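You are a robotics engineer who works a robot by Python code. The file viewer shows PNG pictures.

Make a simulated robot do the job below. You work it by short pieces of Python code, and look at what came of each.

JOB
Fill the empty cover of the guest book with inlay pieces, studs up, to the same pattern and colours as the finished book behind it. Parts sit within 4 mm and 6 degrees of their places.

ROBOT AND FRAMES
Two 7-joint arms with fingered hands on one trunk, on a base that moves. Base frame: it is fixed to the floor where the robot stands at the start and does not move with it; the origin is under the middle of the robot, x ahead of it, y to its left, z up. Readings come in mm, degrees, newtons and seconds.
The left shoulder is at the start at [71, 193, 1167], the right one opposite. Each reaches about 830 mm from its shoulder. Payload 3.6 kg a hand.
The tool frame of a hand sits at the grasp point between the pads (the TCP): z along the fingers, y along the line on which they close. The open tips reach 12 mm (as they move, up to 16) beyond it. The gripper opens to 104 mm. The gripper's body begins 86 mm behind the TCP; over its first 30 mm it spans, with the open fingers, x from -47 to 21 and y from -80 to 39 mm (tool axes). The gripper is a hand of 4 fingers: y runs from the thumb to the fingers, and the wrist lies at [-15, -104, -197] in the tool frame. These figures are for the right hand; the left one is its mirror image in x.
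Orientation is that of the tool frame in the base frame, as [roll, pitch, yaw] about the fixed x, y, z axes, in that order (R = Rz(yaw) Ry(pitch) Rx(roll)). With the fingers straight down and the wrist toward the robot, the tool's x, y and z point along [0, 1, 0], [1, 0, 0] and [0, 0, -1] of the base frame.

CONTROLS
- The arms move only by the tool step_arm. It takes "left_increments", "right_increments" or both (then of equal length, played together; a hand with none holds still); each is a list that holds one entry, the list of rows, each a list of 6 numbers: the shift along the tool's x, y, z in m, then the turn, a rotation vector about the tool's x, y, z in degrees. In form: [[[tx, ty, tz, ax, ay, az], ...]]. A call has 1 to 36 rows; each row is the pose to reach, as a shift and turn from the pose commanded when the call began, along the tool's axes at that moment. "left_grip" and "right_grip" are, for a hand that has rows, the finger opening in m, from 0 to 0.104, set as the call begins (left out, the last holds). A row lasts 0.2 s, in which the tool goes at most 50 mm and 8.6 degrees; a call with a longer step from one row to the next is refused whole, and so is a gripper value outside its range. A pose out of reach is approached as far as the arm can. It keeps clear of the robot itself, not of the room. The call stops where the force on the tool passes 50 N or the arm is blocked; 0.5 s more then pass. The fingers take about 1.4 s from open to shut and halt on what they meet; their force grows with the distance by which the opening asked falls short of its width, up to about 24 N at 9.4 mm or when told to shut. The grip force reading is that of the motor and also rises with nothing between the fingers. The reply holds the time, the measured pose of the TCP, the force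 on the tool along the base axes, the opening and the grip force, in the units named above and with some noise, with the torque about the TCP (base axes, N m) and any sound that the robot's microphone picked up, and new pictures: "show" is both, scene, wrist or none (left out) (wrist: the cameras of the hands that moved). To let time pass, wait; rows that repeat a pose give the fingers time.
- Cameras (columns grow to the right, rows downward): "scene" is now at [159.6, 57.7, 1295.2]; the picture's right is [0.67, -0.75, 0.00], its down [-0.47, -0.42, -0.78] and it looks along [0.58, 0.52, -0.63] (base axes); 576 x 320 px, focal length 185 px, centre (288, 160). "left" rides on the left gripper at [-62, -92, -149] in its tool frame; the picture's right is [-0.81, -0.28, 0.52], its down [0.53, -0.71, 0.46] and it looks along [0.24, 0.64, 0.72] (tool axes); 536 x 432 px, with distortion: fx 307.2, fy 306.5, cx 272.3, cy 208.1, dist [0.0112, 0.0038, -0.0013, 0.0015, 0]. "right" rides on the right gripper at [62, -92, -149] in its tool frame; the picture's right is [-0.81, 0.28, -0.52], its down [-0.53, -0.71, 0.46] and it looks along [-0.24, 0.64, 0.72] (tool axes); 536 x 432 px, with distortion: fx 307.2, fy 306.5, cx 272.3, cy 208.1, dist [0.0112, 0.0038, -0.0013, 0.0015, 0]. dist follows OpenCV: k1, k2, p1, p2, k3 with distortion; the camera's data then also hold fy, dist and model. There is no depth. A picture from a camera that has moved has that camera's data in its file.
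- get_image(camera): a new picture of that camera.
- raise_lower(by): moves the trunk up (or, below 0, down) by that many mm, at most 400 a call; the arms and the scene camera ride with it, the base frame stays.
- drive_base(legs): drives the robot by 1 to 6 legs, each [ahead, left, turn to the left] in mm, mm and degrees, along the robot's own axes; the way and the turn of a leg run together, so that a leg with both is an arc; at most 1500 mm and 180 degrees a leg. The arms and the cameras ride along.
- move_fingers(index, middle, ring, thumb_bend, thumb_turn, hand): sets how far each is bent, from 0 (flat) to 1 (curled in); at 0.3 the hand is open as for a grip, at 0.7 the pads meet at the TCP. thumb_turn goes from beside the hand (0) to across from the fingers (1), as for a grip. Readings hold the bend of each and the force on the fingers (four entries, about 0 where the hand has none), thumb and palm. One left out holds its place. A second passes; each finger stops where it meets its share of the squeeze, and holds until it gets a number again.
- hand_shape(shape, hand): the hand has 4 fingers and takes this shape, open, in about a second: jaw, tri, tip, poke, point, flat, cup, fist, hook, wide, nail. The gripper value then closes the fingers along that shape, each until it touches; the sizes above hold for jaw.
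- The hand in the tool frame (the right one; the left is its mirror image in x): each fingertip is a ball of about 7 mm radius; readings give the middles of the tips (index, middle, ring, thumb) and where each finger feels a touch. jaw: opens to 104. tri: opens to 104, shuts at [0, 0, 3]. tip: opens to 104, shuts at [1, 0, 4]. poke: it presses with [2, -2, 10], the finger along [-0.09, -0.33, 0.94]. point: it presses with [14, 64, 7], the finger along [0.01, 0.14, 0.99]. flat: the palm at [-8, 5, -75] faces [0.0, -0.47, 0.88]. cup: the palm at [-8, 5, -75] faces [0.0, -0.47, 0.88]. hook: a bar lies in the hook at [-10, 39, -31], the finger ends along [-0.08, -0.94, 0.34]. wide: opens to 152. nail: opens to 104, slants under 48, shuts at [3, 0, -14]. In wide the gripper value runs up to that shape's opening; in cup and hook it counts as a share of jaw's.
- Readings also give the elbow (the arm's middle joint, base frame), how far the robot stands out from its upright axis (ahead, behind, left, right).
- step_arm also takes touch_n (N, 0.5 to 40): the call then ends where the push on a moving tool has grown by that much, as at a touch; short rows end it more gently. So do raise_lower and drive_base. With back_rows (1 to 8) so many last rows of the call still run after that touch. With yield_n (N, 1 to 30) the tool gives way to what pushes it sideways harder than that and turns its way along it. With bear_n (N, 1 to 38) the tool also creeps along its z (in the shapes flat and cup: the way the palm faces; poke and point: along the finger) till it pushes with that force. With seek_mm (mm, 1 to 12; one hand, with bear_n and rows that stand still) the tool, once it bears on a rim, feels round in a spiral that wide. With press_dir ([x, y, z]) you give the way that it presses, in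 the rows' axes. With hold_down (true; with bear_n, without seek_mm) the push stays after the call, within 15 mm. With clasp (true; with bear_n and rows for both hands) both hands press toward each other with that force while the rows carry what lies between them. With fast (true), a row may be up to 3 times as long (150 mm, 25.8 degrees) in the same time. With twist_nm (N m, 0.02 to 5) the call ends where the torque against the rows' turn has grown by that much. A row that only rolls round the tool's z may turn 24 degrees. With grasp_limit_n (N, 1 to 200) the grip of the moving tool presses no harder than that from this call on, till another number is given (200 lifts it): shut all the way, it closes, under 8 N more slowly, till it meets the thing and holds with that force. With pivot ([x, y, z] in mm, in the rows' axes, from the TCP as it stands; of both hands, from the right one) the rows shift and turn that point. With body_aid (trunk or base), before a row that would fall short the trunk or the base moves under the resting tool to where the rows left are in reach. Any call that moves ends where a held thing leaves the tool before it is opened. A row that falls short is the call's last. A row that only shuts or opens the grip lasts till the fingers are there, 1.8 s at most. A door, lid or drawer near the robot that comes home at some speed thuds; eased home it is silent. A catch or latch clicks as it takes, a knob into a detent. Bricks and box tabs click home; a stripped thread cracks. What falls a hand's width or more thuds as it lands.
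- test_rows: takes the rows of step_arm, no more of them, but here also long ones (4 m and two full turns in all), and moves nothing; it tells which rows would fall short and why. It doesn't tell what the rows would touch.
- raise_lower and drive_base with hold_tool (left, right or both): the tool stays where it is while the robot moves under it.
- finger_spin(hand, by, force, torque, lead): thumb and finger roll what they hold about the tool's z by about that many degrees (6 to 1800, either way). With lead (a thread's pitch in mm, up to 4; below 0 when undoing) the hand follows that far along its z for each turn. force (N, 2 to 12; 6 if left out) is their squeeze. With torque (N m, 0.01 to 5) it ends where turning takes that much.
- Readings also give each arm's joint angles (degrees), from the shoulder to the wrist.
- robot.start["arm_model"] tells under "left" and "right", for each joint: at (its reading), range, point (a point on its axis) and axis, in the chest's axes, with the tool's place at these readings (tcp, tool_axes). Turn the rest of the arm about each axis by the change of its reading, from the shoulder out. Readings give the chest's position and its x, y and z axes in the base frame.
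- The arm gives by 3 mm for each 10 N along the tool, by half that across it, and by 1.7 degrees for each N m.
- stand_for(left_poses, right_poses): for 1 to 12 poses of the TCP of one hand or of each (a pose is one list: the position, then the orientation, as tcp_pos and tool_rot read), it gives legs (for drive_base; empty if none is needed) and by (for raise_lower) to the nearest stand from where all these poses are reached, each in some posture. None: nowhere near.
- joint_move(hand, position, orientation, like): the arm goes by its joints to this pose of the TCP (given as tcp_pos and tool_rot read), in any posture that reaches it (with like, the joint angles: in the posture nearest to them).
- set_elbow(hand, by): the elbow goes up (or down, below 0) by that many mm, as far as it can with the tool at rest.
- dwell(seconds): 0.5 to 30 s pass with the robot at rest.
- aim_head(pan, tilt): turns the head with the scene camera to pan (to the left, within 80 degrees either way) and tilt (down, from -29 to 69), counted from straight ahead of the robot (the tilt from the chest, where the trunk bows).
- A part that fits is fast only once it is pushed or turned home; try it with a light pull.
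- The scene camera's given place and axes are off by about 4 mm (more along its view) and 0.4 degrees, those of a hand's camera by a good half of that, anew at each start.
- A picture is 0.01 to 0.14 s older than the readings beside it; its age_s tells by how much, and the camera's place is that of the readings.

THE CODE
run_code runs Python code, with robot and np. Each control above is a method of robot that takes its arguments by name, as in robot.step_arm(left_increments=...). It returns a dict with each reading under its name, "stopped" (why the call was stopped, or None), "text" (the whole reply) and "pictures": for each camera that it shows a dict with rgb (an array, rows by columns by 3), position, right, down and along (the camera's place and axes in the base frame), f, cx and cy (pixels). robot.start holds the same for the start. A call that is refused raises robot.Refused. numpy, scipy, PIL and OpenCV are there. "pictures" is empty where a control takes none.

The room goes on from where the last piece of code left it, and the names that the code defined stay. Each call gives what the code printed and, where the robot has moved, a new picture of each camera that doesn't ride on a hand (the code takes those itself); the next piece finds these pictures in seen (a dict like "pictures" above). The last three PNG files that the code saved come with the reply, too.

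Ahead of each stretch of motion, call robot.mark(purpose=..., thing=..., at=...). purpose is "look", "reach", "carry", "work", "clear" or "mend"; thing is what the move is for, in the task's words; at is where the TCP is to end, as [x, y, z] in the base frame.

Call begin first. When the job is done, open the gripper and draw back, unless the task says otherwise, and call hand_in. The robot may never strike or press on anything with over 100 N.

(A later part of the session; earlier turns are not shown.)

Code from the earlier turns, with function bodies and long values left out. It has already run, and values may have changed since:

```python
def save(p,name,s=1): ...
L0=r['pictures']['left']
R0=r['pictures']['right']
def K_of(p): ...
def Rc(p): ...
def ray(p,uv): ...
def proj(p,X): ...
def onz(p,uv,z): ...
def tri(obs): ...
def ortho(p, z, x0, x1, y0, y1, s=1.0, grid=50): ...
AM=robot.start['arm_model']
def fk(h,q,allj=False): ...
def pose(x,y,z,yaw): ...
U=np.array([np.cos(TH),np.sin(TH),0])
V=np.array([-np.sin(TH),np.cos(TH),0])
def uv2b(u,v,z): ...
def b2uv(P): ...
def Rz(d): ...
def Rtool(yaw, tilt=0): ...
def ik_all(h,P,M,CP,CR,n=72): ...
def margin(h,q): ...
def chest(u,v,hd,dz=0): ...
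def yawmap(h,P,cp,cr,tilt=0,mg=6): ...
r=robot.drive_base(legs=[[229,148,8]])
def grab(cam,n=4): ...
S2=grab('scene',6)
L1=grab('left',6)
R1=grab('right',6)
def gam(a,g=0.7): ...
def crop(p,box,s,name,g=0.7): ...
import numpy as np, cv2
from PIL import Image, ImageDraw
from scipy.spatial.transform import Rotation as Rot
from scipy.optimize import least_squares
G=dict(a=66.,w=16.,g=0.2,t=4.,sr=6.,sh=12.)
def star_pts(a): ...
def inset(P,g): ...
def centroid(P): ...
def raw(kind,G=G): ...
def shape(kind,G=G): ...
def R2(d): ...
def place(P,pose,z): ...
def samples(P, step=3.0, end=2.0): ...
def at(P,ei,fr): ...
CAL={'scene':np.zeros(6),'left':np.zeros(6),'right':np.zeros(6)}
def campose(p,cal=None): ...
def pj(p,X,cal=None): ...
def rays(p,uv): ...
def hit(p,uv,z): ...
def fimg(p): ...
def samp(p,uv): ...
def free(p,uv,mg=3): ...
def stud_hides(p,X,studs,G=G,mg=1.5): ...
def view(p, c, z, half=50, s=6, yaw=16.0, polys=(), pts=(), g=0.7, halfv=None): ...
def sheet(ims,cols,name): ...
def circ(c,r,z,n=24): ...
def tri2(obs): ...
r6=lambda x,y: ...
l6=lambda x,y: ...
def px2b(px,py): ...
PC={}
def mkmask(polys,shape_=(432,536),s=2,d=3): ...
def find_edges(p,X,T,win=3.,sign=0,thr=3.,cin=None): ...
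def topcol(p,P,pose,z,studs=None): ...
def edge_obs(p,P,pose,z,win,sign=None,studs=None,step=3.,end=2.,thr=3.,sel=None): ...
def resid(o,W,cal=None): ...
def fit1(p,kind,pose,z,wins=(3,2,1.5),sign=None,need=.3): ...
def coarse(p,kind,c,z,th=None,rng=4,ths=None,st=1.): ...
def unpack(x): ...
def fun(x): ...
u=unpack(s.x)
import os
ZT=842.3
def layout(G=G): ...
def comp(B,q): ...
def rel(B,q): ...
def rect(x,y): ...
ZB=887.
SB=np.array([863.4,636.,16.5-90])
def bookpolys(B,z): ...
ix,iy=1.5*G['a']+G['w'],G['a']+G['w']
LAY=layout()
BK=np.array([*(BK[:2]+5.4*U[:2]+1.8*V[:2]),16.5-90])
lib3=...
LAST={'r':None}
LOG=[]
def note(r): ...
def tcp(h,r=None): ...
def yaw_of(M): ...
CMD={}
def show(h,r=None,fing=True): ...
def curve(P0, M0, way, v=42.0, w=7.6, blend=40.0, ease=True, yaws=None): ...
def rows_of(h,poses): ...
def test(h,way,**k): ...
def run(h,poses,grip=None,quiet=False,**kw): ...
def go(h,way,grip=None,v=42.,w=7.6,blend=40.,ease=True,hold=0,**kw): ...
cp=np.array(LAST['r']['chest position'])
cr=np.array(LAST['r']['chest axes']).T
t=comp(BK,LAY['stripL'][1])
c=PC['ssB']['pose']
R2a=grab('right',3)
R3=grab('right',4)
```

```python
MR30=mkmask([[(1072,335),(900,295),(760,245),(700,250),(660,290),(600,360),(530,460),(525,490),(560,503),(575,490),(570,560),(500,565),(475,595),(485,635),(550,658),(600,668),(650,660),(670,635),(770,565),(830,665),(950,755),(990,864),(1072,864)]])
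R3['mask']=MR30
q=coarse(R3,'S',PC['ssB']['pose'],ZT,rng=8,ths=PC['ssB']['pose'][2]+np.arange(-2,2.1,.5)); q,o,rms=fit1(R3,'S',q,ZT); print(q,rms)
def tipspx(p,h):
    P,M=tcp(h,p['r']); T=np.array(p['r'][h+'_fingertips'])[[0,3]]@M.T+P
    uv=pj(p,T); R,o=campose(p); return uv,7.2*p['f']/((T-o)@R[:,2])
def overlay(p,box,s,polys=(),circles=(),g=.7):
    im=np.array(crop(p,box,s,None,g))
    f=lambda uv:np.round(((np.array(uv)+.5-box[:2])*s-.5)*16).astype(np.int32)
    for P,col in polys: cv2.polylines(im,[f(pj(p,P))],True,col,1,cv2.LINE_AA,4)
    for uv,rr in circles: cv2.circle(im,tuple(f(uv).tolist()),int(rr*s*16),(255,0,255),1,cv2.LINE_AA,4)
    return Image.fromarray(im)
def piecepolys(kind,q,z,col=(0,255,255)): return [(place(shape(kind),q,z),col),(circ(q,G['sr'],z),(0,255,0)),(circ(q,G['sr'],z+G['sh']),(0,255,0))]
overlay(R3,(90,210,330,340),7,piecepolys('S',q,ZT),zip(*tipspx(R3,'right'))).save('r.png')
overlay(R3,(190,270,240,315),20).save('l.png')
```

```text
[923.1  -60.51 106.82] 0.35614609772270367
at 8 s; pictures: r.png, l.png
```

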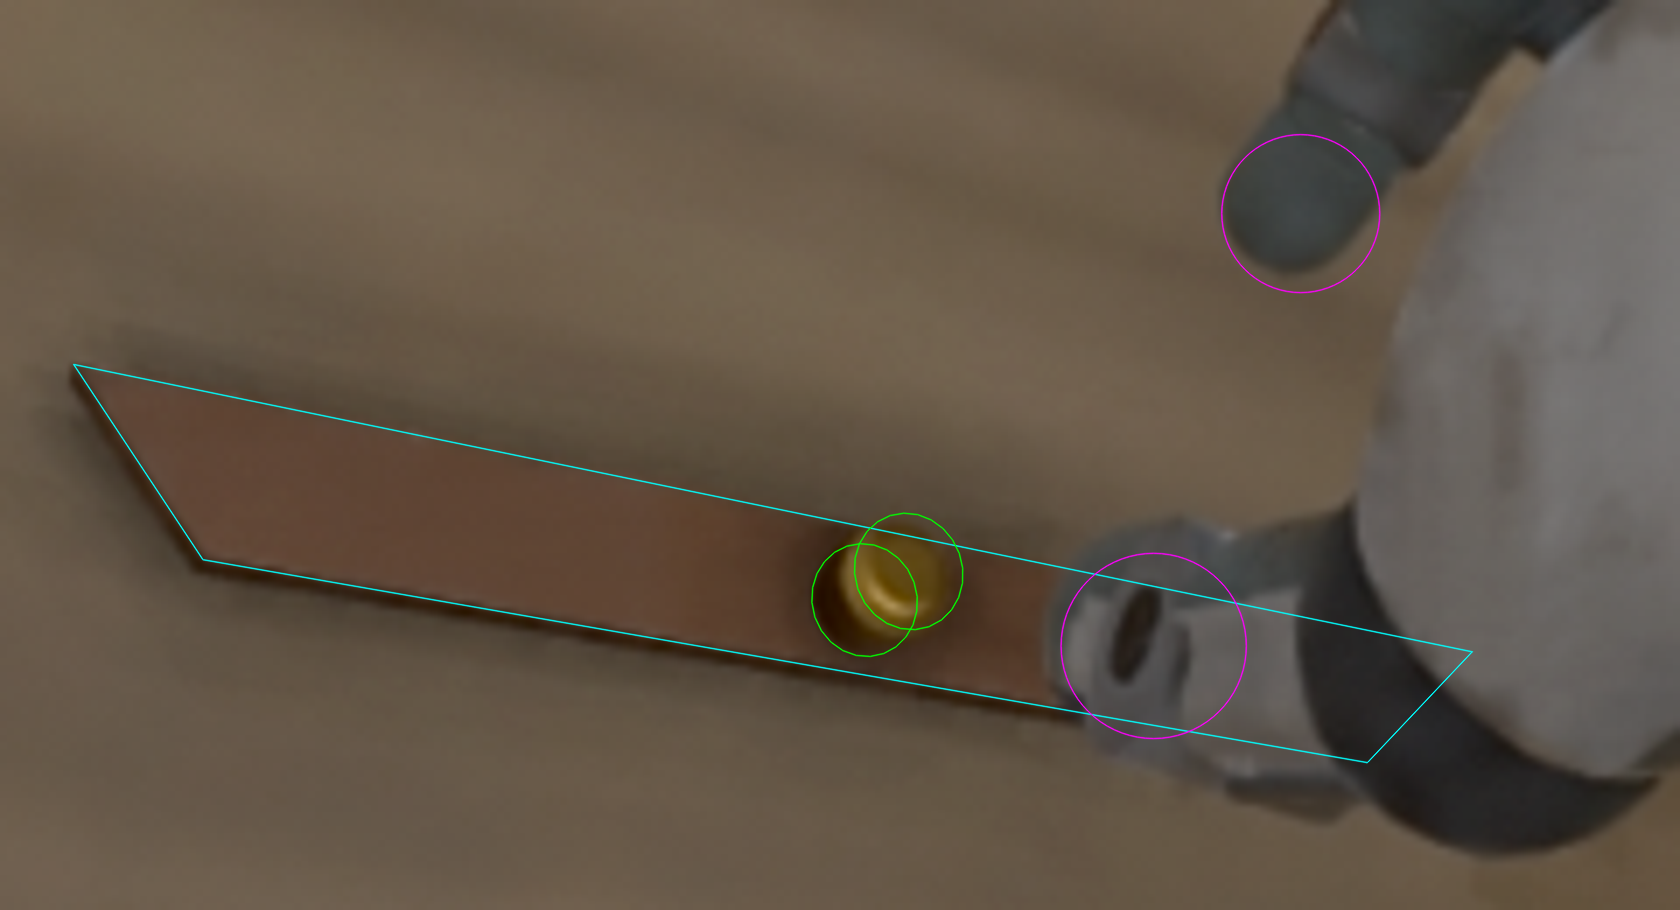

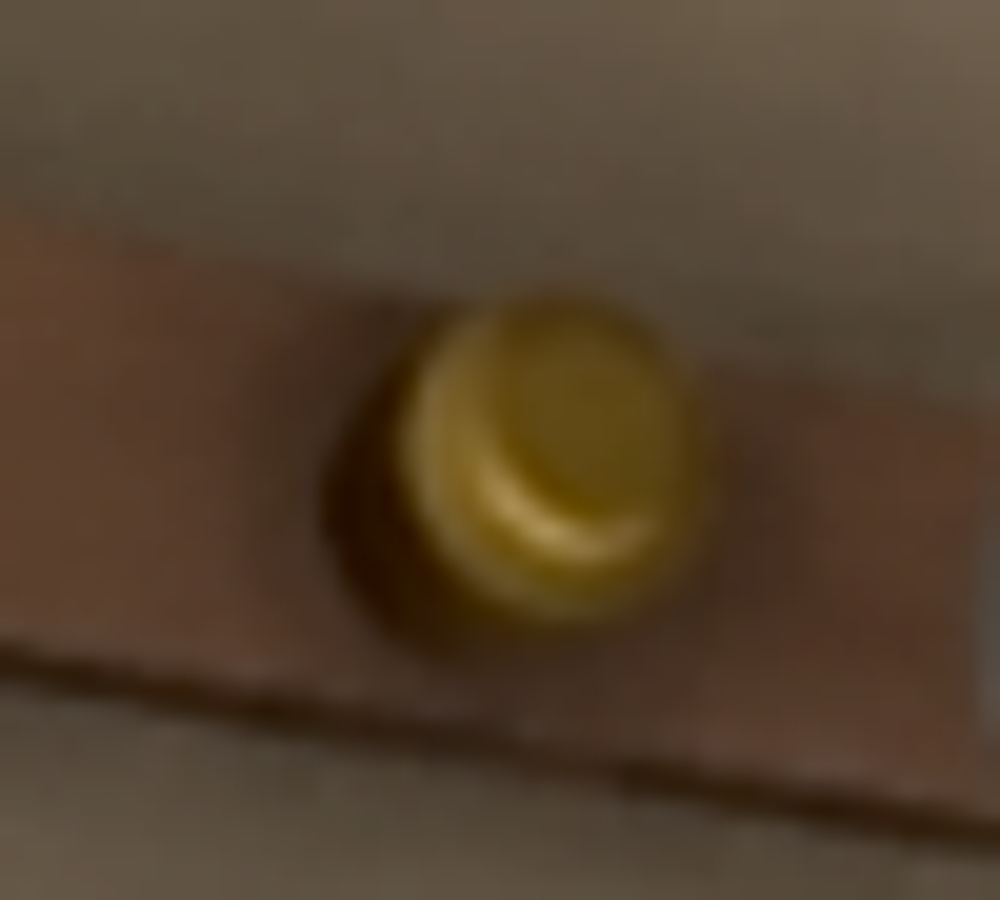

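```python
lib3=lib3.replace("""        if r['stopped'] or 'bear_n' in kw or 'yield_n' in kw or np.linalg.norm(P-ps[-1][0])>5:
            CMD[h]=(P,M)
            if r['stopped'] or i+36<len(poses): break
        else: CMD[h]=ps[-1]
    if not quiet: show(h)
""","""        CMD[h]=ps[-1]
        if r['stopped']: break
    if not quiet: show(h,fing=FING)
    CMD[h]=(P,M)
""").replace("LAST={'r':None}; LOG=[]","FING=True").replace("CMD={}\n","")
open('lib3.py','w').write(lib3); exec(lib3)
CMD['right']=tcp('right'); PC['ssB']['pose']=q; c=q
go('right',[((c[0],c[1]+.2,862),Rtool(0))],v=25)
R4=grab('right',4); R4['r']=LAST['r']; R4['mask']=MR30
q4,o,rms=fit1(R4,'S',c,ZT,(4,3,2,1.5)); print(q4,rms)
overlay(R4,(100,190,340,320),7,piecepolys('S',q4,ZT),zip(*tipspx(R4,'right'))).save('r.png')
go('right',[((c[0],c[1]+.2,842),Rtool(0))],v=2,ease=False,touch_n=2)
R5=grab('right',4); R5['r']=LAST['r']; R5['mask']=MR30
q5,o,rms=fit1(R5,'S',c,ZT,(4,3,2,1.5)); print(q5,rms)
overlay(R5,(100,190,340,320),7,piecepolys('S',q5,ZT),zip(*tipspx(R5,'right'))).save('l.png')
```

```text
right t 9.1 stop None pos [923.4 -59.  862.1] yaw 0.1 err [0.3  1.31 0.1 ] [ 0.1 -0.1  0.1] F [-0.1, 0.1, 0.1] open 29.0 grip 0.0
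   q [107.2, 49.0, -92.4, 72.9, -119.6, 48.1, -135.3] elbow [565.4, -200.7, 1124.0] ff [0.0, 0.0, 0.0, 0.0, 0.0, 0.0] tips [[0.0, 21.2, 3.2], [-8.7, -3.1, -47.2], [-25.4, -7.5, -54.7], [0.3, -22.4, 2.5]]
   >> right joints allow a turn about the tool's z of: [80.0, -20.0]
None None
Traceback (most recent call last):
  File "code19", line 17, in <module>
    overlay(R4,(100,190,340,320),7,piecepolys('S',q4,ZT),zip(*tipspx(R4,'right'))).save('r.png')
                                   ~~~~~~~~~~^^^^^^^^^^^
  File "code18", line 14, in piecepolys
    def piecepolys(kind,q,z,col=(0,255,255)): return [(place(shape(kind),q,z),col),(circ(q,G['sr'],z),(0,255,0)),(circ(q,G['sr'],z+G['sh']),(0,255,0))]
                                                       ~~~~~^^^^^^^^^^^^^^^^^
TypeError: 'NoneType' object is not subscriptable
at 9 s; pictures: scene
```

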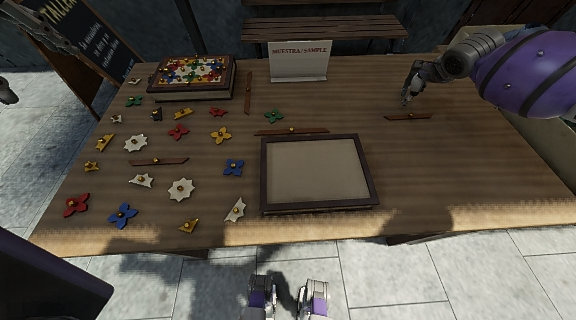

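```python
save(R4,'r.png',2); S3=grab('scene',3)
sheet([crop(S2,(340,40,500,160),5,None),crop(S3,(340,40,500,160),5,None)],2,'s.png')
print(LAST['r']['text']); print(LOG[-1][1])
```

```text
clock: 9.1
left_tcp_pos: [540.0, 613.3, 1097.3]
left_tool_rot: [-180.0, 0.0, 98.1]
left_force: [-0.1, -0.4, -0.1]
left_ft_torque: [-0.01, 0.02, -0.02]
left_opening: 103.4
left_gripper_force: 0.1
left_shape: jaw
left_bend: [0.3, 0.3, 0.3, 0.3, 0.97]
left_finger forces: [0.0, 0.0, 0.1, 0.0, 0.0, 0.1]
left_fingertips: [[-6.1, 57.8, 3.2], [11.4, 58.6, 3.8], [28.0, 59.7, 0.3], [0.1, -58.7, 2.1]]
left_joint angles: [9.8, 76.2, 56.5, 124.9, 83.7, -94.7, 23.1]
left_elbow: [216.7, 669.1, 1112.6]
right_tcp_pos: [923.4, -59.0, 862.1]
right_tool_rot: [179.9, -0.1, 90.1]
right_force: [-0.1, 0.1, 0.1]
right_ft_torque: [0.0, -0.02, 0.0]
right_opening: 29.0
right_gripper_force: 0.0
right_shape: tip
right_bend: [0.58, 0.93, 0.95, 0.59, 1.0]
right_finger forces: [0.0, 0.0, 0.0, 0.0, 0.0, 0.0]
right_fingertips: [[0.0, 21.2, 3.2], [-8.7, -3.1, -47.2], [-25.4, -7.5, -54.7], [0.3, -22.4, 2.5]]
right_joint angles: [107.2, 49.0, -92.4, 72.9, -119.6, 48.1, -135.3]
right_elbow: [565.4, -200.7, 1124.0]
right joints allow a turn about the tool's z of: [80.0, -20.0]
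trunk travel left (down, up): [-400.0, 136.0]
robot x, y, heading: [220.6, 162.7, 8.4]
stands out: [714.0, 260.0, 568.0, 472.0]
chest position: [270.4, 170.1, 1175.5]
chest axes: [[0.872, 0.1238, -0.4736], [-0.1405, 0.9901, 0.0], [0.4689, 0.0666, 0.8808]]
head pan, tilt: [5.1, 59.9]
[(array([924.23, -64.5 , 904.97]), array([[ 0.,  1., -0.],
       [ 1., -0.,  0.],
       [ 0., -0., -1.]])), (array([923.69, -62.51, 884.51]), array([[ 0.,  1., -0.],
       [ 1., -0.,  0.],
       [ 0., -0., -1.]])), (array([923.3 , -61.04, 869.5 ]), array([[ 0.,  1., -0.],
       [ 1., -0.,  0.],
       [ 0., -0., -1.]])), (array([923.1 , -60.31, 862.  ]), array([[ 0.,  1.,  0.],
       [ 1.,  0.,  0.],
       [ 0.,  0., -1.]]))]
at 9 s; pictures: r.png, s.png
```

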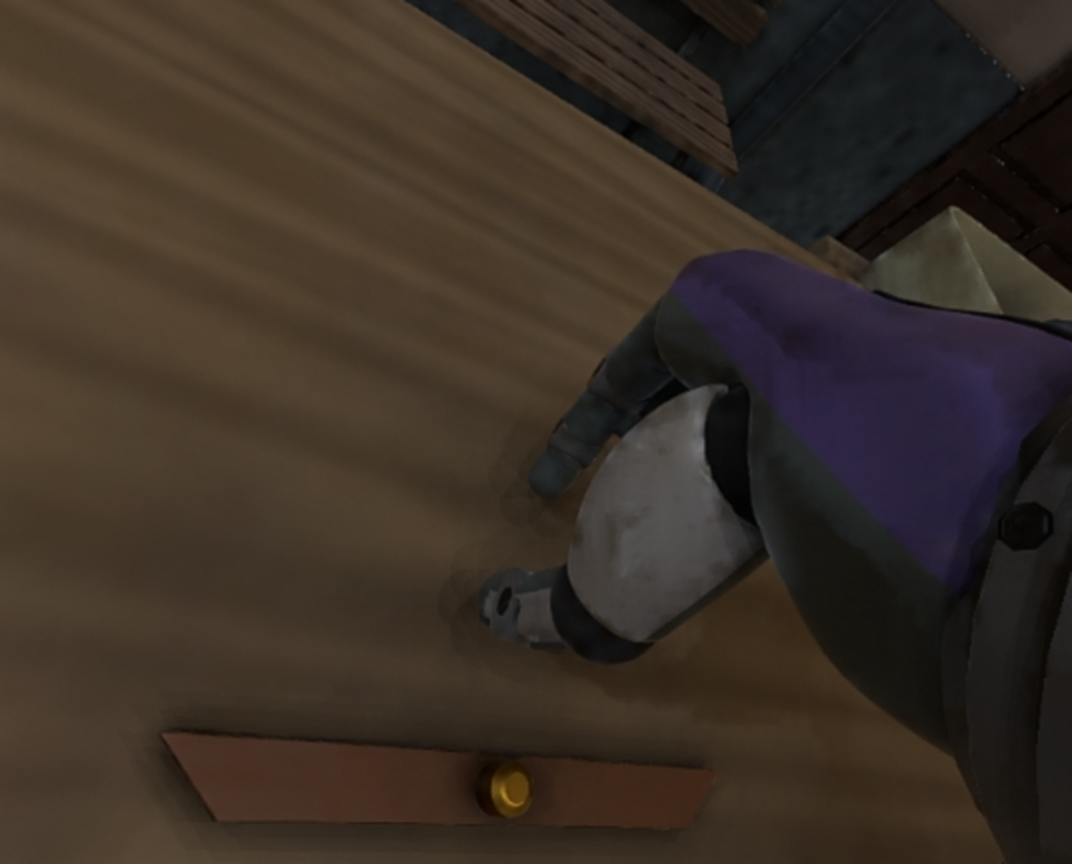

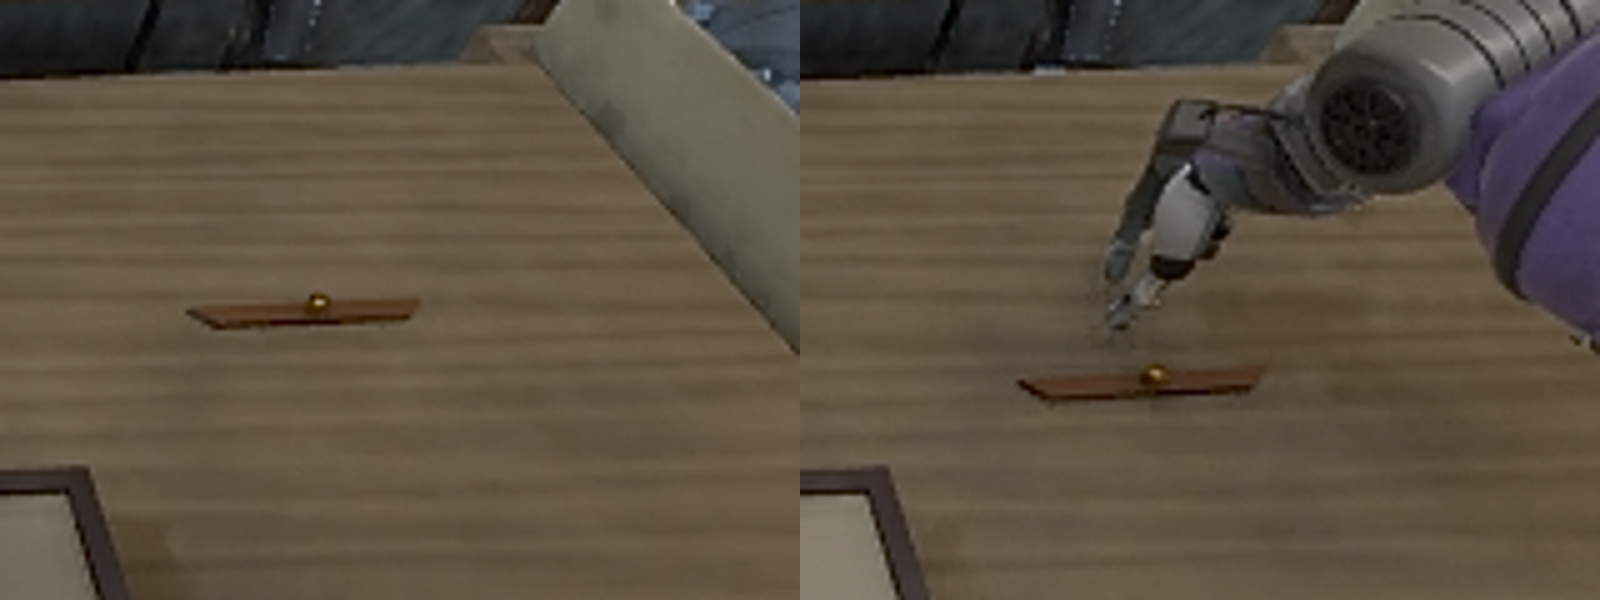

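```python
c0=hit(R4,(500/2,790/2),ZT); print(c0)
q=coarse(R4,'S',c0,ZT,rng=6,ths=106.8+np.arange(-4,4.1,.5)); q,o,rms=fit1(R4,'S',q,ZT); print(q,rms)
qs=coarse(S3,'S',q,ZT,rng=6,ths=q[2]+np.arange(-1,1.1,.5)); print(fit1(S3,'S',qs,ZT,(1.2,1,1))[0])
overlay(R4,(60,330,380,432),5,piecepolys('S',q,ZT)).save('r.png')
P=shape('S'); o=edge_obs(R4,P,q,ZT,2.5,None,[(*q[:2],ZT)])
for e in range(4): print(e,resid(o,place(P,q,ZT))[o['ei']==e].mean())
# free height
s=least_squares(lambda x:resid(o,place(P,x[:3],x[3])),[*q,ZT],loss='soft_l1',f_scale=.4); print(s.x)
d=np.abs(S3['rgb'].astype(int)-S2['rgb']).sum(2); Image.fromarray(np.clip(d*2,0,255).astype('u1')).resize((1152,640)).save('s.png')
```

```text
[862.85 -79.81 842.3 ]
[862.69 -77.76 107.29] 0.4282065847371033
[866.32 -83.67 107.96]
0 0.08259834209592479
1 -0.22282748229499824
2 0.13082802530044263
3 -1.0243440152688208
[862.63 -77.66 107.29 843.11]
at 9 s; pictures: r.png, s.png
```

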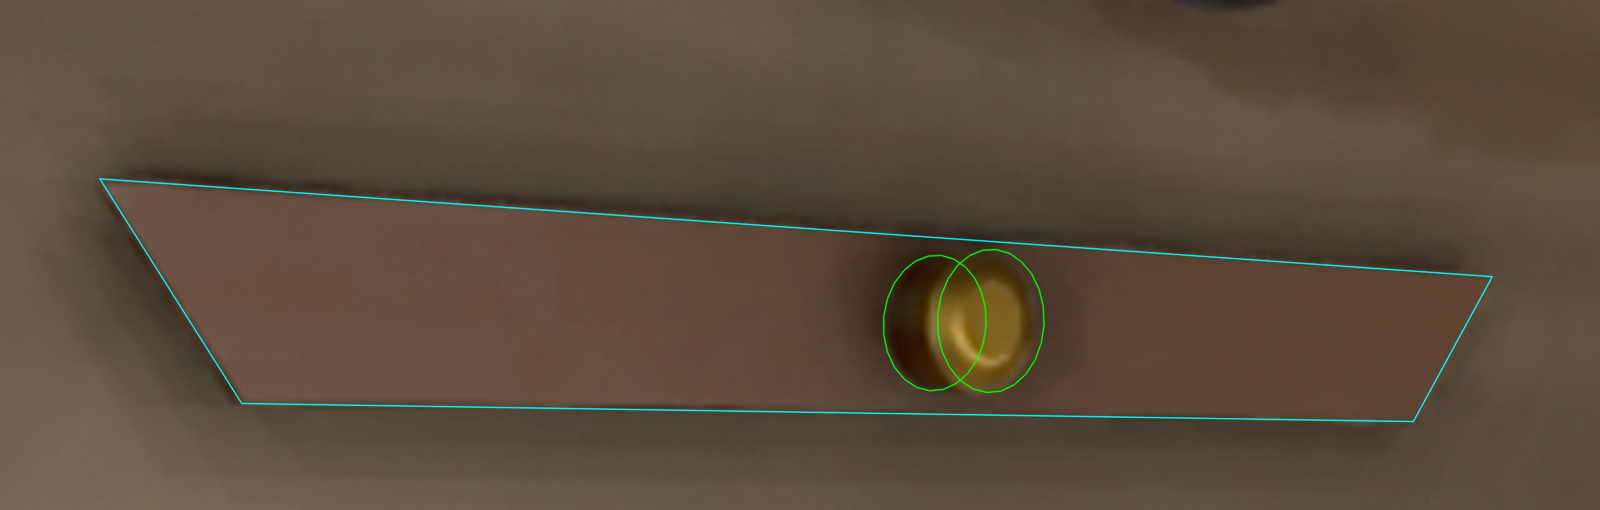

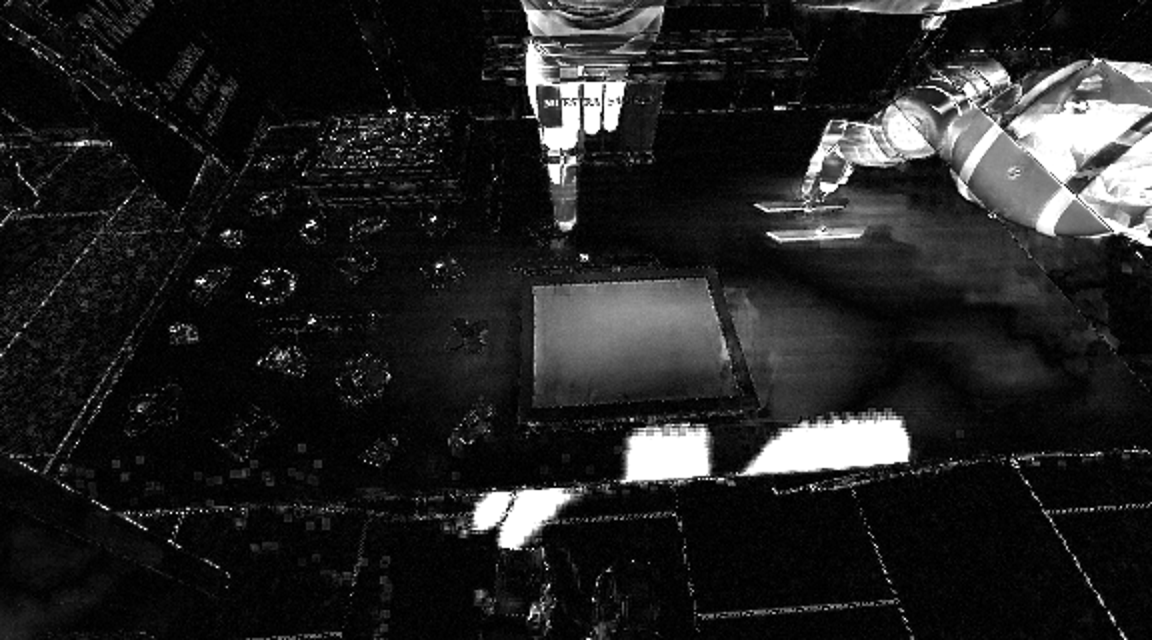

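```python
PC['ssB']['pose']=c=q.copy()
robot.mark(purpose='reach',thing='short border strip',at=[c[0],c[1],853])
go('right',[((915,-62,877),Rtool(0)),((c[0]+4,c[1]+1,877),Rtool(0)),((c[0],c[1],862),Rtool(0))],v=20,blend=10)
R4b=grab('right',4); R4b['r']=LAST['r']; R4b['mask']=MR30
q4,o,rms=fit1(R4b,'S',c,ZT,(4,3,2,1.5)); print(q4,rms)
overlay(R4b,(100,190,340,320),7,piecepolys('S',q4 if q4 is not None else c,ZT),zip(*tipspx(R4b,'right'))).save('r.png')
if q4 is not None and np.linalg.norm(q4[:2]-c[:2])<3:
    go('right',[((q4[0],q4[1],843),Rtool(0))],v=2,ease=False,touch_n=2)
    R5=grab('right',4); R5['r']=LAST['r']; R5['mask']=MR30
    q5,o,rms=fit1(R5,'S',c,ZT,(4,3,2,1.5)); print(q5,rms)
    overlay(R5,(100,190,340,320),7,piecepolys('S',q5,ZT),zip(*tipspx(R5,'right'))).save('l.png')
```

```text
right t 10.6 stop None pos [863.4 -78.6 861. ] yaw -0.0 err [ 0.71 -0.84 -1.  ] [-0.  -0.1 -0. ] F [0.7, -0.1, -0.4] open 29.0 grip 0.0
   q [107.5, 60.7, -95.1, 91.2, -125.9, 49.7, -126.1] elbow [524.7, -245.8, 1130.6] ff [0.0, 0.1, 0.1, 0.1, 0.0, 0.0] tips [[0.0, 21.2, 3.2], [-8.7, -3.1, -47.2], [-25.4, -7.5, -54.7], [0.3, -22.4, 2.5]]
   >> right joints allow a turn about the tool's z of: [120.0, -20.0]
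[862.51 -77.48 107.22] 0.21204636559183487
right t 12.6 stop stopped in row 8 (right hand): the force on the tool changed by as much as was asked; the commanded pose now lies on the row's line, as far along as the tool got pos [862.1 -78.9 852.2] yaw -0.0 err [-0.41 -1.42  9.2 ] [-0.  -0.1 -0. ] F [-0.1, 0.4, 0.4] open 31.8 grip 0.1
   q [106.5, 60.3, -95.1, 90.6, -126.8, 48.8, -125.4] elbow [528.5, -245.3, 1129.8] ff [0.3, 0.1, 0.0, 0.0, 0.0, 0.0] tips [[0.0, 21.2, 3.2], [-8.7, -3.1, -47.2], [-25.4, -7.5, -54.7], [0.4, -22.9, 3.4]]
   >> right joints allow a turn about the tool's z of: [120.0, -20.0]
   >> stopped in row 8 (right hand): the force on the tool changed by as much as was asked; the commanded pose now lies on the row's line, as far along as the tool got
[863.33 -78.   107.37] 0.33391459764562625
at 13 s; pictures: scene, r.png, l.png
```

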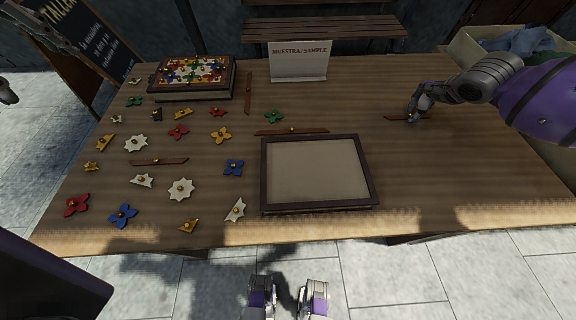

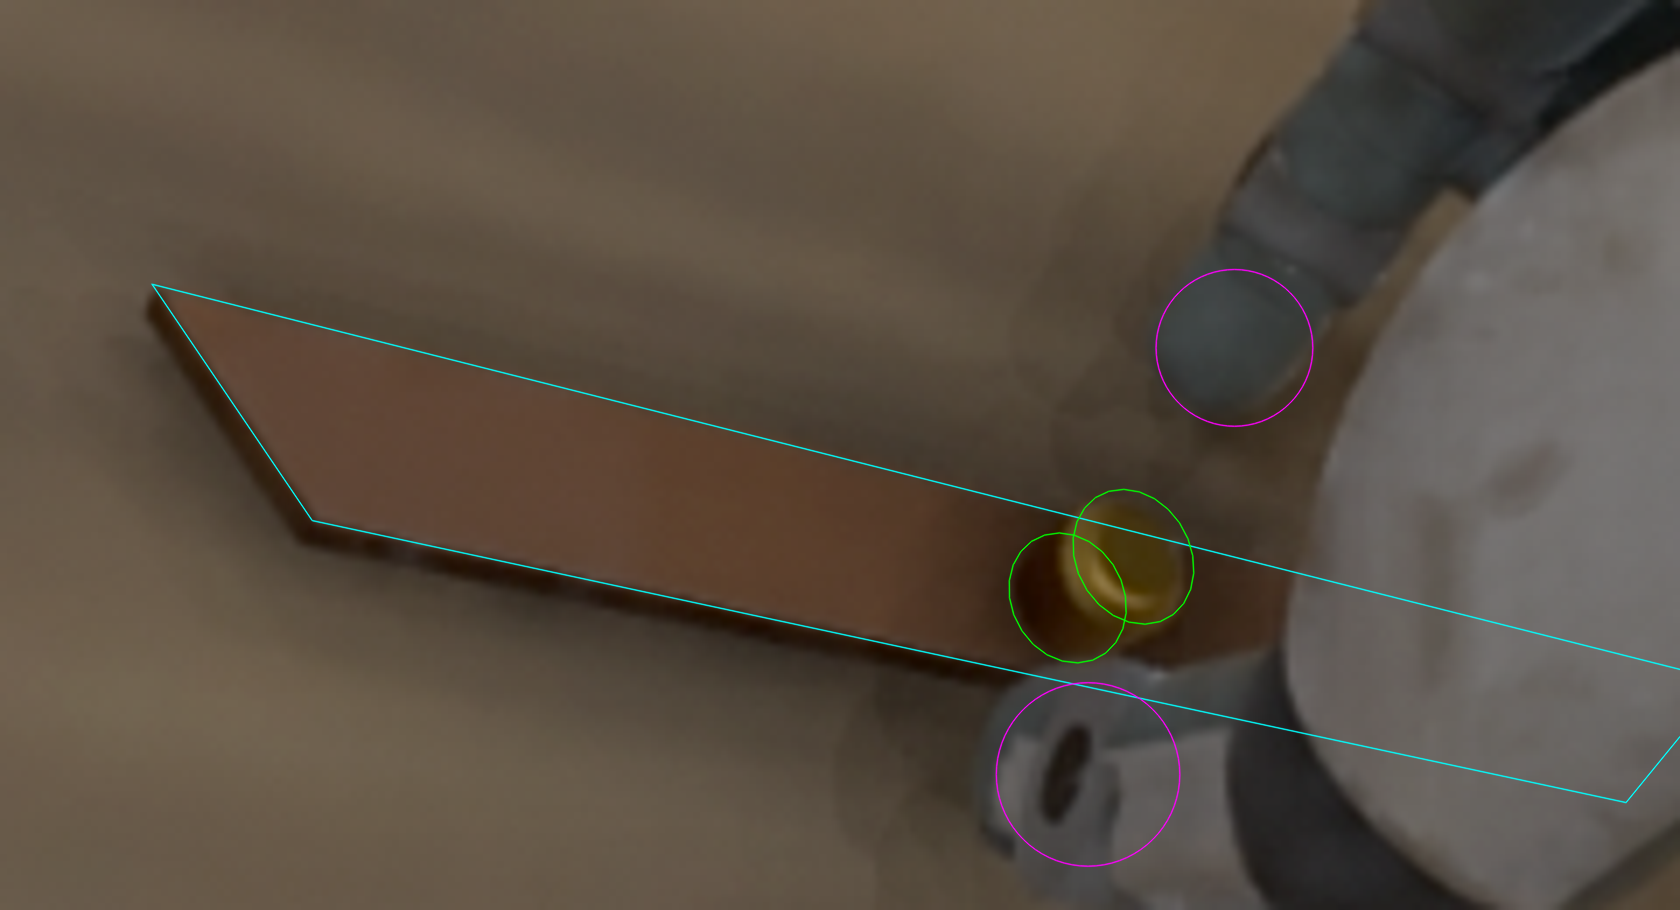

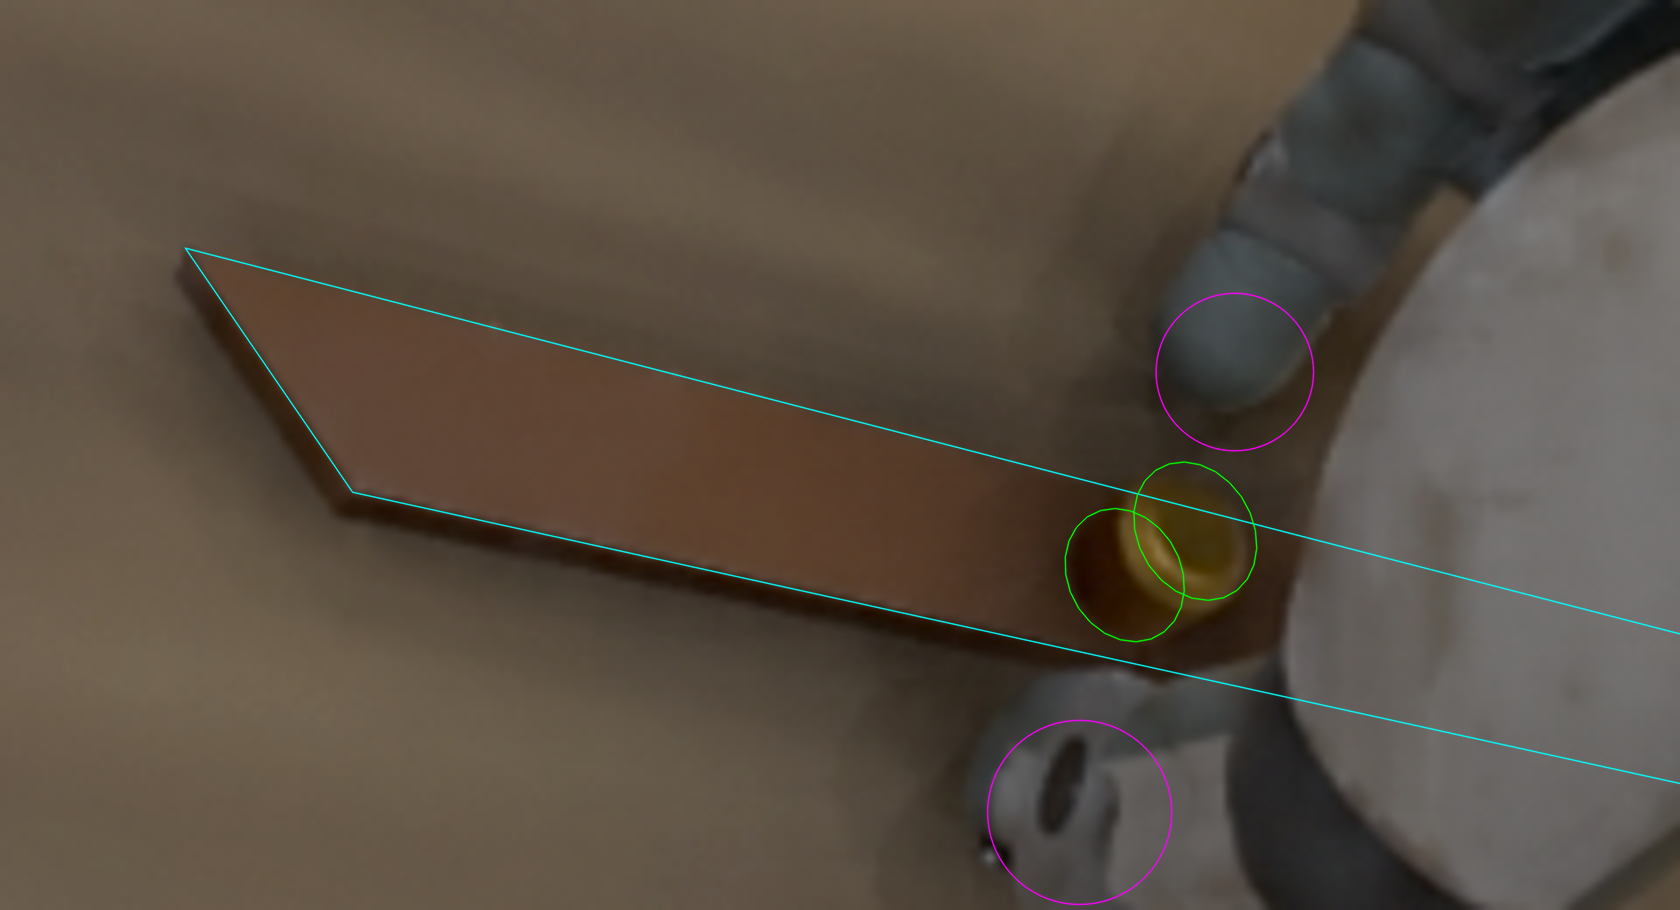

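```python
def camrel(p,h):
    P,M=tcp(h,p['r']); campose(p); return M.T@(p['position']-P), M.T@p['_R']
for p in (R2a,R3,R4,R4b,R5):
    t,Rr=camrel(p,'right'); print(t,Rot.from_matrix(Rr).as_rotvec(degrees=True))
for p,h in ((L0,'left'),(R0,'right')):
    p['r']=robot.start; t,Rr=camrel(p,h); print(t,Rot.from_matrix(Rr).as_rotvec(degrees=True))
print(robot.get_image(camera='right')['pictures']['right']['position'],R5['position'],R5['spread'],R4b['spread'])
print({k:v for k,v in robot.test_rows(right_increments=[[[0,0,0,0,0,0]]]).items()})
```

```text
[  60.33  -92.64 -149.3 ] [-33.54  48.3  142.58]
[  61.28  -91.67 -148.54] [-33.47  48.27 142.53]
[  62.22  -91.93 -148.95] [-33.57  48.24 142.48]
[  61.6   -93.14 -149.36] [-33.43  48.23 142.37]
[  62.3   -91.44 -149.56] [-33.36  48.42 142.37]
[ -59.26  -92.   -148.6 ] [ -33.54  -47.99 -142.36]
[  61.   -90.9 -150.3] [-33.35  48.27 142.44]
[ 770.4  -16.6 1001.6] [ 770.4  -16.6 1001.6] [0. 0. 0.] [0. 0. 0.]
{'stopped': None, 'text': 'every row is in reach\nright fingertips at the last pose, as now bent (base frame): [[884.0, -79.0, 848.0], [859.0, -87.0, 899.0], [855.0, -103.0, 907.0], [839.0, -78.0, 849.0]]', 'every row is in reach': '', 'right fingertips at the last pose, as now bent (base frame)': [[884.0, -79.0, 848.0], [859.0, -87.0, 899.0], [855.0, -103.0, 907.0], [839.0, -78.0, 849.0]], 'pictures': {}}
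at 13 s; pictures: scene
```

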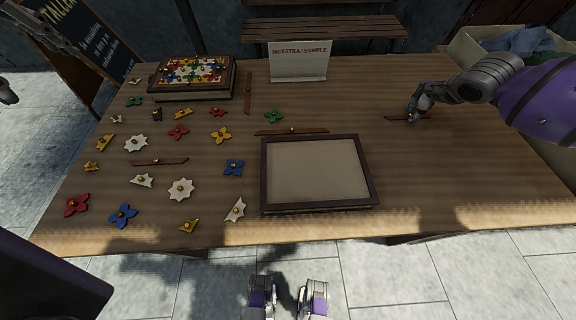

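```python
lib4=r'''
CT={'right':np.array([61.7,-91.9,-149.2]),'left':np.array([-61.7,-91.9,-149.2])}
CRm={'right':Rot.from_rotvec([-33.47,48.26,142.45],degrees=True).as_matrix(),'left':Rot.from_rotvec([-33.47,-48.26,-142.45],degrees=True).as_matrix()}
def tcp_of(p):
    campose(p); M=p['_R']@CRm[p['cam']].T; return p['position']-M@CT[p['cam']],M
def look(h,n=3,mask=None):
    p=grab(h,n); p['r']=LAST['r']; p['mask']=mask; p['tcp']=tcp_of(p); PICS.append(p); return p
def true_tcp(h):
    p=robot.get_image(camera=h)['pictures'][h]; p['cam']=h; return tcp_of(p)
def show(h,r=None,fing=True):
    r=r or LAST['r']; P,M=true_tcp(h)
    e=Rot.from_matrix(M@CMD[h][1].T).as_rotvec(degrees=True)
    print(h,'t',r['clock'],'STOP' if r['stopped'] else '','pos',P,'yaw %.1f'%yaw_of(M),'err',P-CMD[h][0],e,'rd',tcp(h)[0]-P,'F',r[h+'_force'],'open',r[h+'_opening'],'grip',r[h+'_gripper_force'])
    if fing: print('   q',r[h+'_joint angles'],'elbow',r[h+'_elbow'],'ff',[r[h+'_finger forces'][i] for i in (0,4)],'tips',[r[h+'_fingertips'][i] for i in (0,3)])
    for ln in r['text'].split('\n'):
        if not (ln.startswith(('left_','right_','clock','trunk','robot x','stands','chest','head'))): print('   >>',ln[:150])
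    return P,M
def run(h,poses,grip=None,**kw):
    for i in range(0,len(poses),36):
        ps=poses[i:i+36]; a={h+'_increments':[rows_of(h,ps)]}
        if grip is not None and i==0: a[h+'_grip']=grip/1000
        r=note(robot.step_arm(**a,**kw)); LOG.append((h,ps,kw,{k:v for k,v in r.items() if k!='pictures'}))
        CMD[h]=ps[-1]
        if r['stopped']: break
    CMD[h]=show(h,fing=FING)
    return r
def tipspx(p,h=None):
    h=p['cam']; P,M=tcp_of(p); T=np.array(p['r'][h+'_fingertips'])[[0,3]]@M.T+P
    uv=pj(p,T); R,o=campose(p); return uv,7.2*p['f']/((T-o)@R[:,2])
'''
open('lib4.py','w').write(lib4); exec(lib4); PICS=[]
CMD['right']=true_tcp('right'); print(CMD['right'][0])
for p in (R3,R4,R4b,R5): print(tcp_of(p)[0])
c=q5
go('right',[((c[0],c[1],857.3),Rtool(0))],v=10)
run('right',[CMD['right']],grip=0,grasp_limit_n=8)
R6=look('right',4); save(R6,'r.png',2)
overlay(R6,(100,190,340,320),7,piecepolys('S',q5,ZT),zip(*tipspx(R6))).save('l.png')
```

```text
[862.92 -77.95 852.64]
[924.66 -65.93 914.51]
[923.32 -58.71 861.92]
[862.18 -78.59 861.13]
[862.92 -77.95 852.64]
right t 13.1  pos [862.88 -77.16 856.85] yaw 0.0 err [-0.45  0.83 -0.45] [-0.12  0.37  0.03] rd [ 0.22 -1.54 -1.25] F [-0.6, 0.3, -0.8] open 31.7 grip 0.1
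   q [107.1, 60.2, -95.0, 90.5, -125.8, 49.6, -126.3] elbow [527.1, -245.8, 1128.5] ff [0.0, 0.0] tips [[0.0, 21.2, 3.2], [0.4, -22.9, 3.4]]
   >> right joints allow a turn about the tool's z of: [120.0, -20.0]
right t 15.0  pos [862.97 -77.16 856.78] yaw -0.0 err [ 0.09  0.01 -0.07] [ 0.03  0.03 -0.04] rd [ 0.13 -1.44 -1.28] F [0.3, 0.7, 1.1] open 9.3 grip 8.3
   q [107.1, 60.2, -95.0, 90.5, -125.7, 49.7, -126.3] elbow [527.1, -245.8, 1128.5] ff [7.1, 6.9] tips [[0.2, 8.7, 3.2], [0.1, -12.8, 3.5]]
   >> right joints allow a turn about the tool's z of: [120.0, -20.0]
at 15 s; pictures: scene, r.png, l.png
```

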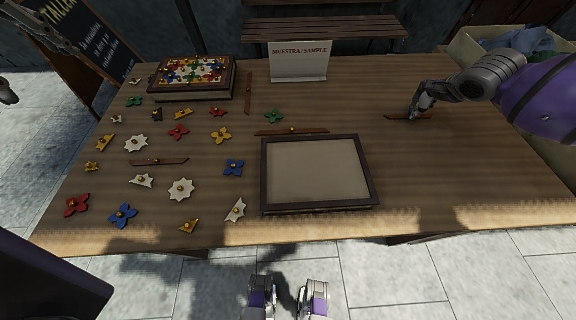

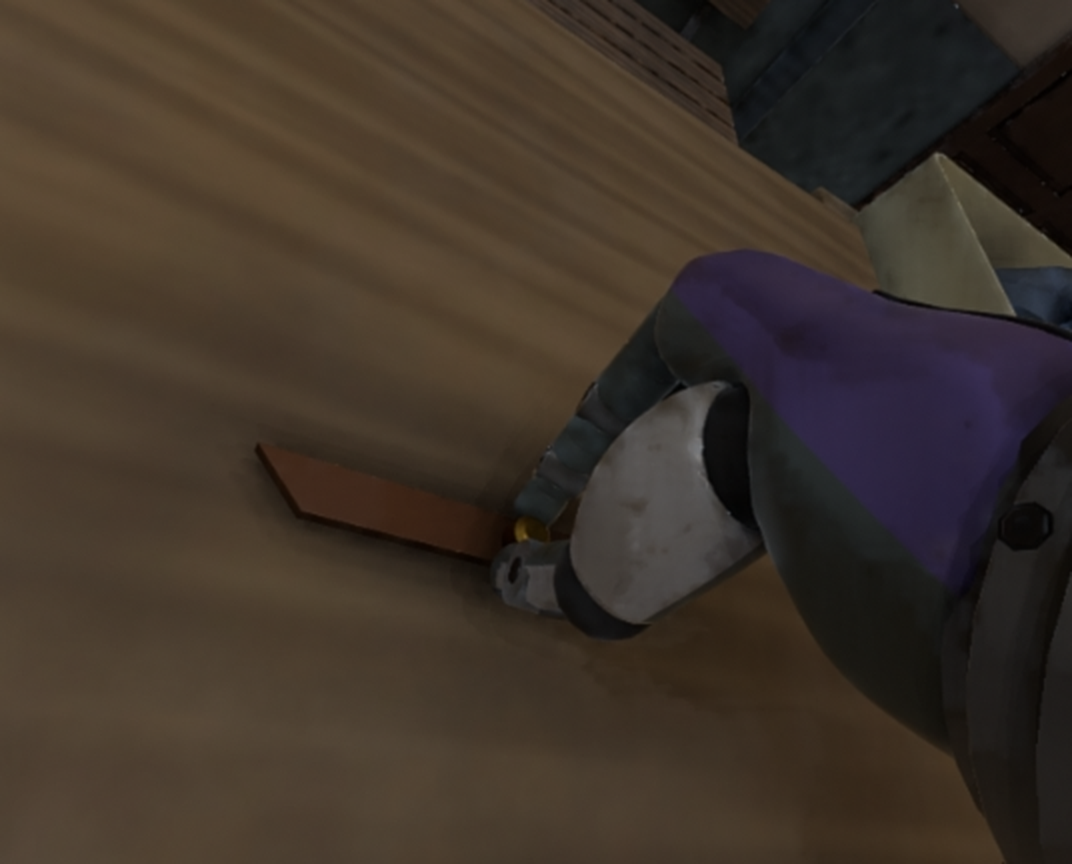

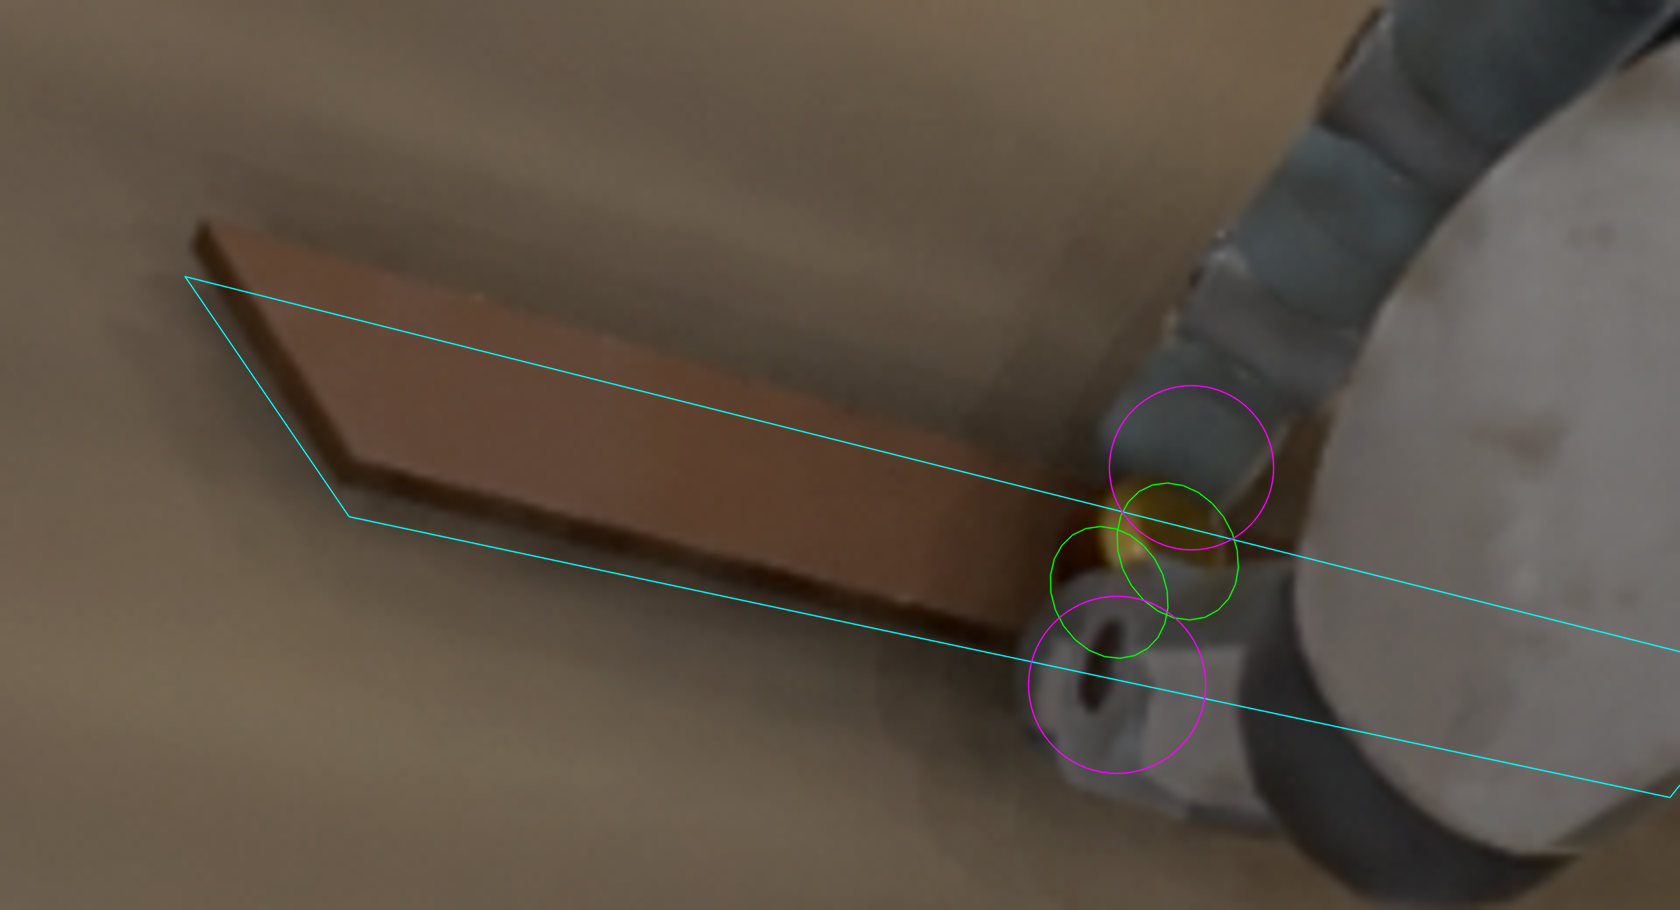

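```python
MRc=mkmask([[(1072,335),(900,295),(760,245),(700,250),(660,290),(600,365),(520,485),(512,505),(515,535),(500,545),(488,570),(495,605),(540,622),(600,645),(645,635),(660,620),(770,565),(830,665),(950,755),(990,864),(1072,864)]],d=2)
R6['mask']=MRc
q6=coarse(R6,'S',q5,ZT,rng=6,ths=q5[2]+np.arange(-3,3.1,.5)); q6,o,rms=fit1(R6,'S',q6,ZT); print(q6,rms,q6-q5)
overlay(R6,(110,200,310,320),8,piecepolys('S',q6,ZT)).save('l.png')
sheet([overlay(p,(235,225,300,315),12,g=.55) for p in (R5,R6)],2,'r.png')
print(LAST['r']['text'])
```

```text
[864.95 -76.73 104.97] 0.3954046533926633 [ 1.62  1.27 -2.39]
clock: 15.0
left_tcp_pos: [540.0, 613.4, 1097.3]
left_tool_rot: [-180.0, 0.0, 98.1]
left_force: [-0.6, 0.1, 0.0]
left_mean force: [-0.14, 0.0, -0.17]
left_ft_torque: [0.0, 0.0, 0.03]
left_opening: 103.4
left_gripper_force: 0.0
left_shape: jaw
left_bend: [0.3, 0.3, 0.3, 0.3, 0.97]
left_finger forces: [0.0, 0.0, 0.1, 0.0, 0.1, 0.0]
left_fingertips: [[-6.1, 57.8, 3.2], [11.4, 58.6, 3.8], [28.0, 59.7, 0.3], [0.1, -58.7, 2.1]]
left_joint angles: [9.8, 76.1, 56.4, 124.9, 83.7, -94.6, 23.1]
left_elbow: [216.7, 669.1, 1112.6]
right_tcp_pos: [863.1, -78.6, 855.5]
right_tool_rot: [-179.6, 0.2, 90.0]
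right_force: [0.3, 0.7, 1.1]
right_mean force: [-0.21, 0.03, 0.06]
right_ft_torque: [0.01, -0.04, 0.0]
right_opening: 9.3
right_gripper_force: 8.3
right_shape: tip
right_bend: [0.69, 0.96, 0.98, 0.65, 1.0]
right_finger forces: [7.1, 0.1, 0.0, 0.1, 6.9, 0.0]
right_fingertips: [[0.2, 8.7, 3.2], [-8.7, -2.8, -52.1], [-25.3, -6.8, -60.1], [0.1, -12.8, 3.5]]
right_touch: [[0.7, 4.3, 4.4], -, -, [0.8, -8.3, 2.4]]
right_joint angles: [107.1, 60.2, -95.0, 90.5, -125.7, 49.7, -126.3]
right_elbow: [527.1, -245.8, 1128.5]
right joints allow a turn about the tool's z of: [120.0, -20.0]
trunk travel left (down, up): [-400.0, 136.0]
robot x, y, heading: [220.6, 162.7, 8.4]
stands out: [646.0, 260.0, 568.0, 515.0]
chest position: [270.3, 170.1, 1175.9]
chest axes: [[0.8723, 0.1238, -0.4731], [-0.1405, 0.9901, 0.0], [0.4684, 0.0665, 0.881]]
head pan, tilt: [5.1, 59.9]
at 15 s; pictures: l.png, r.png
```

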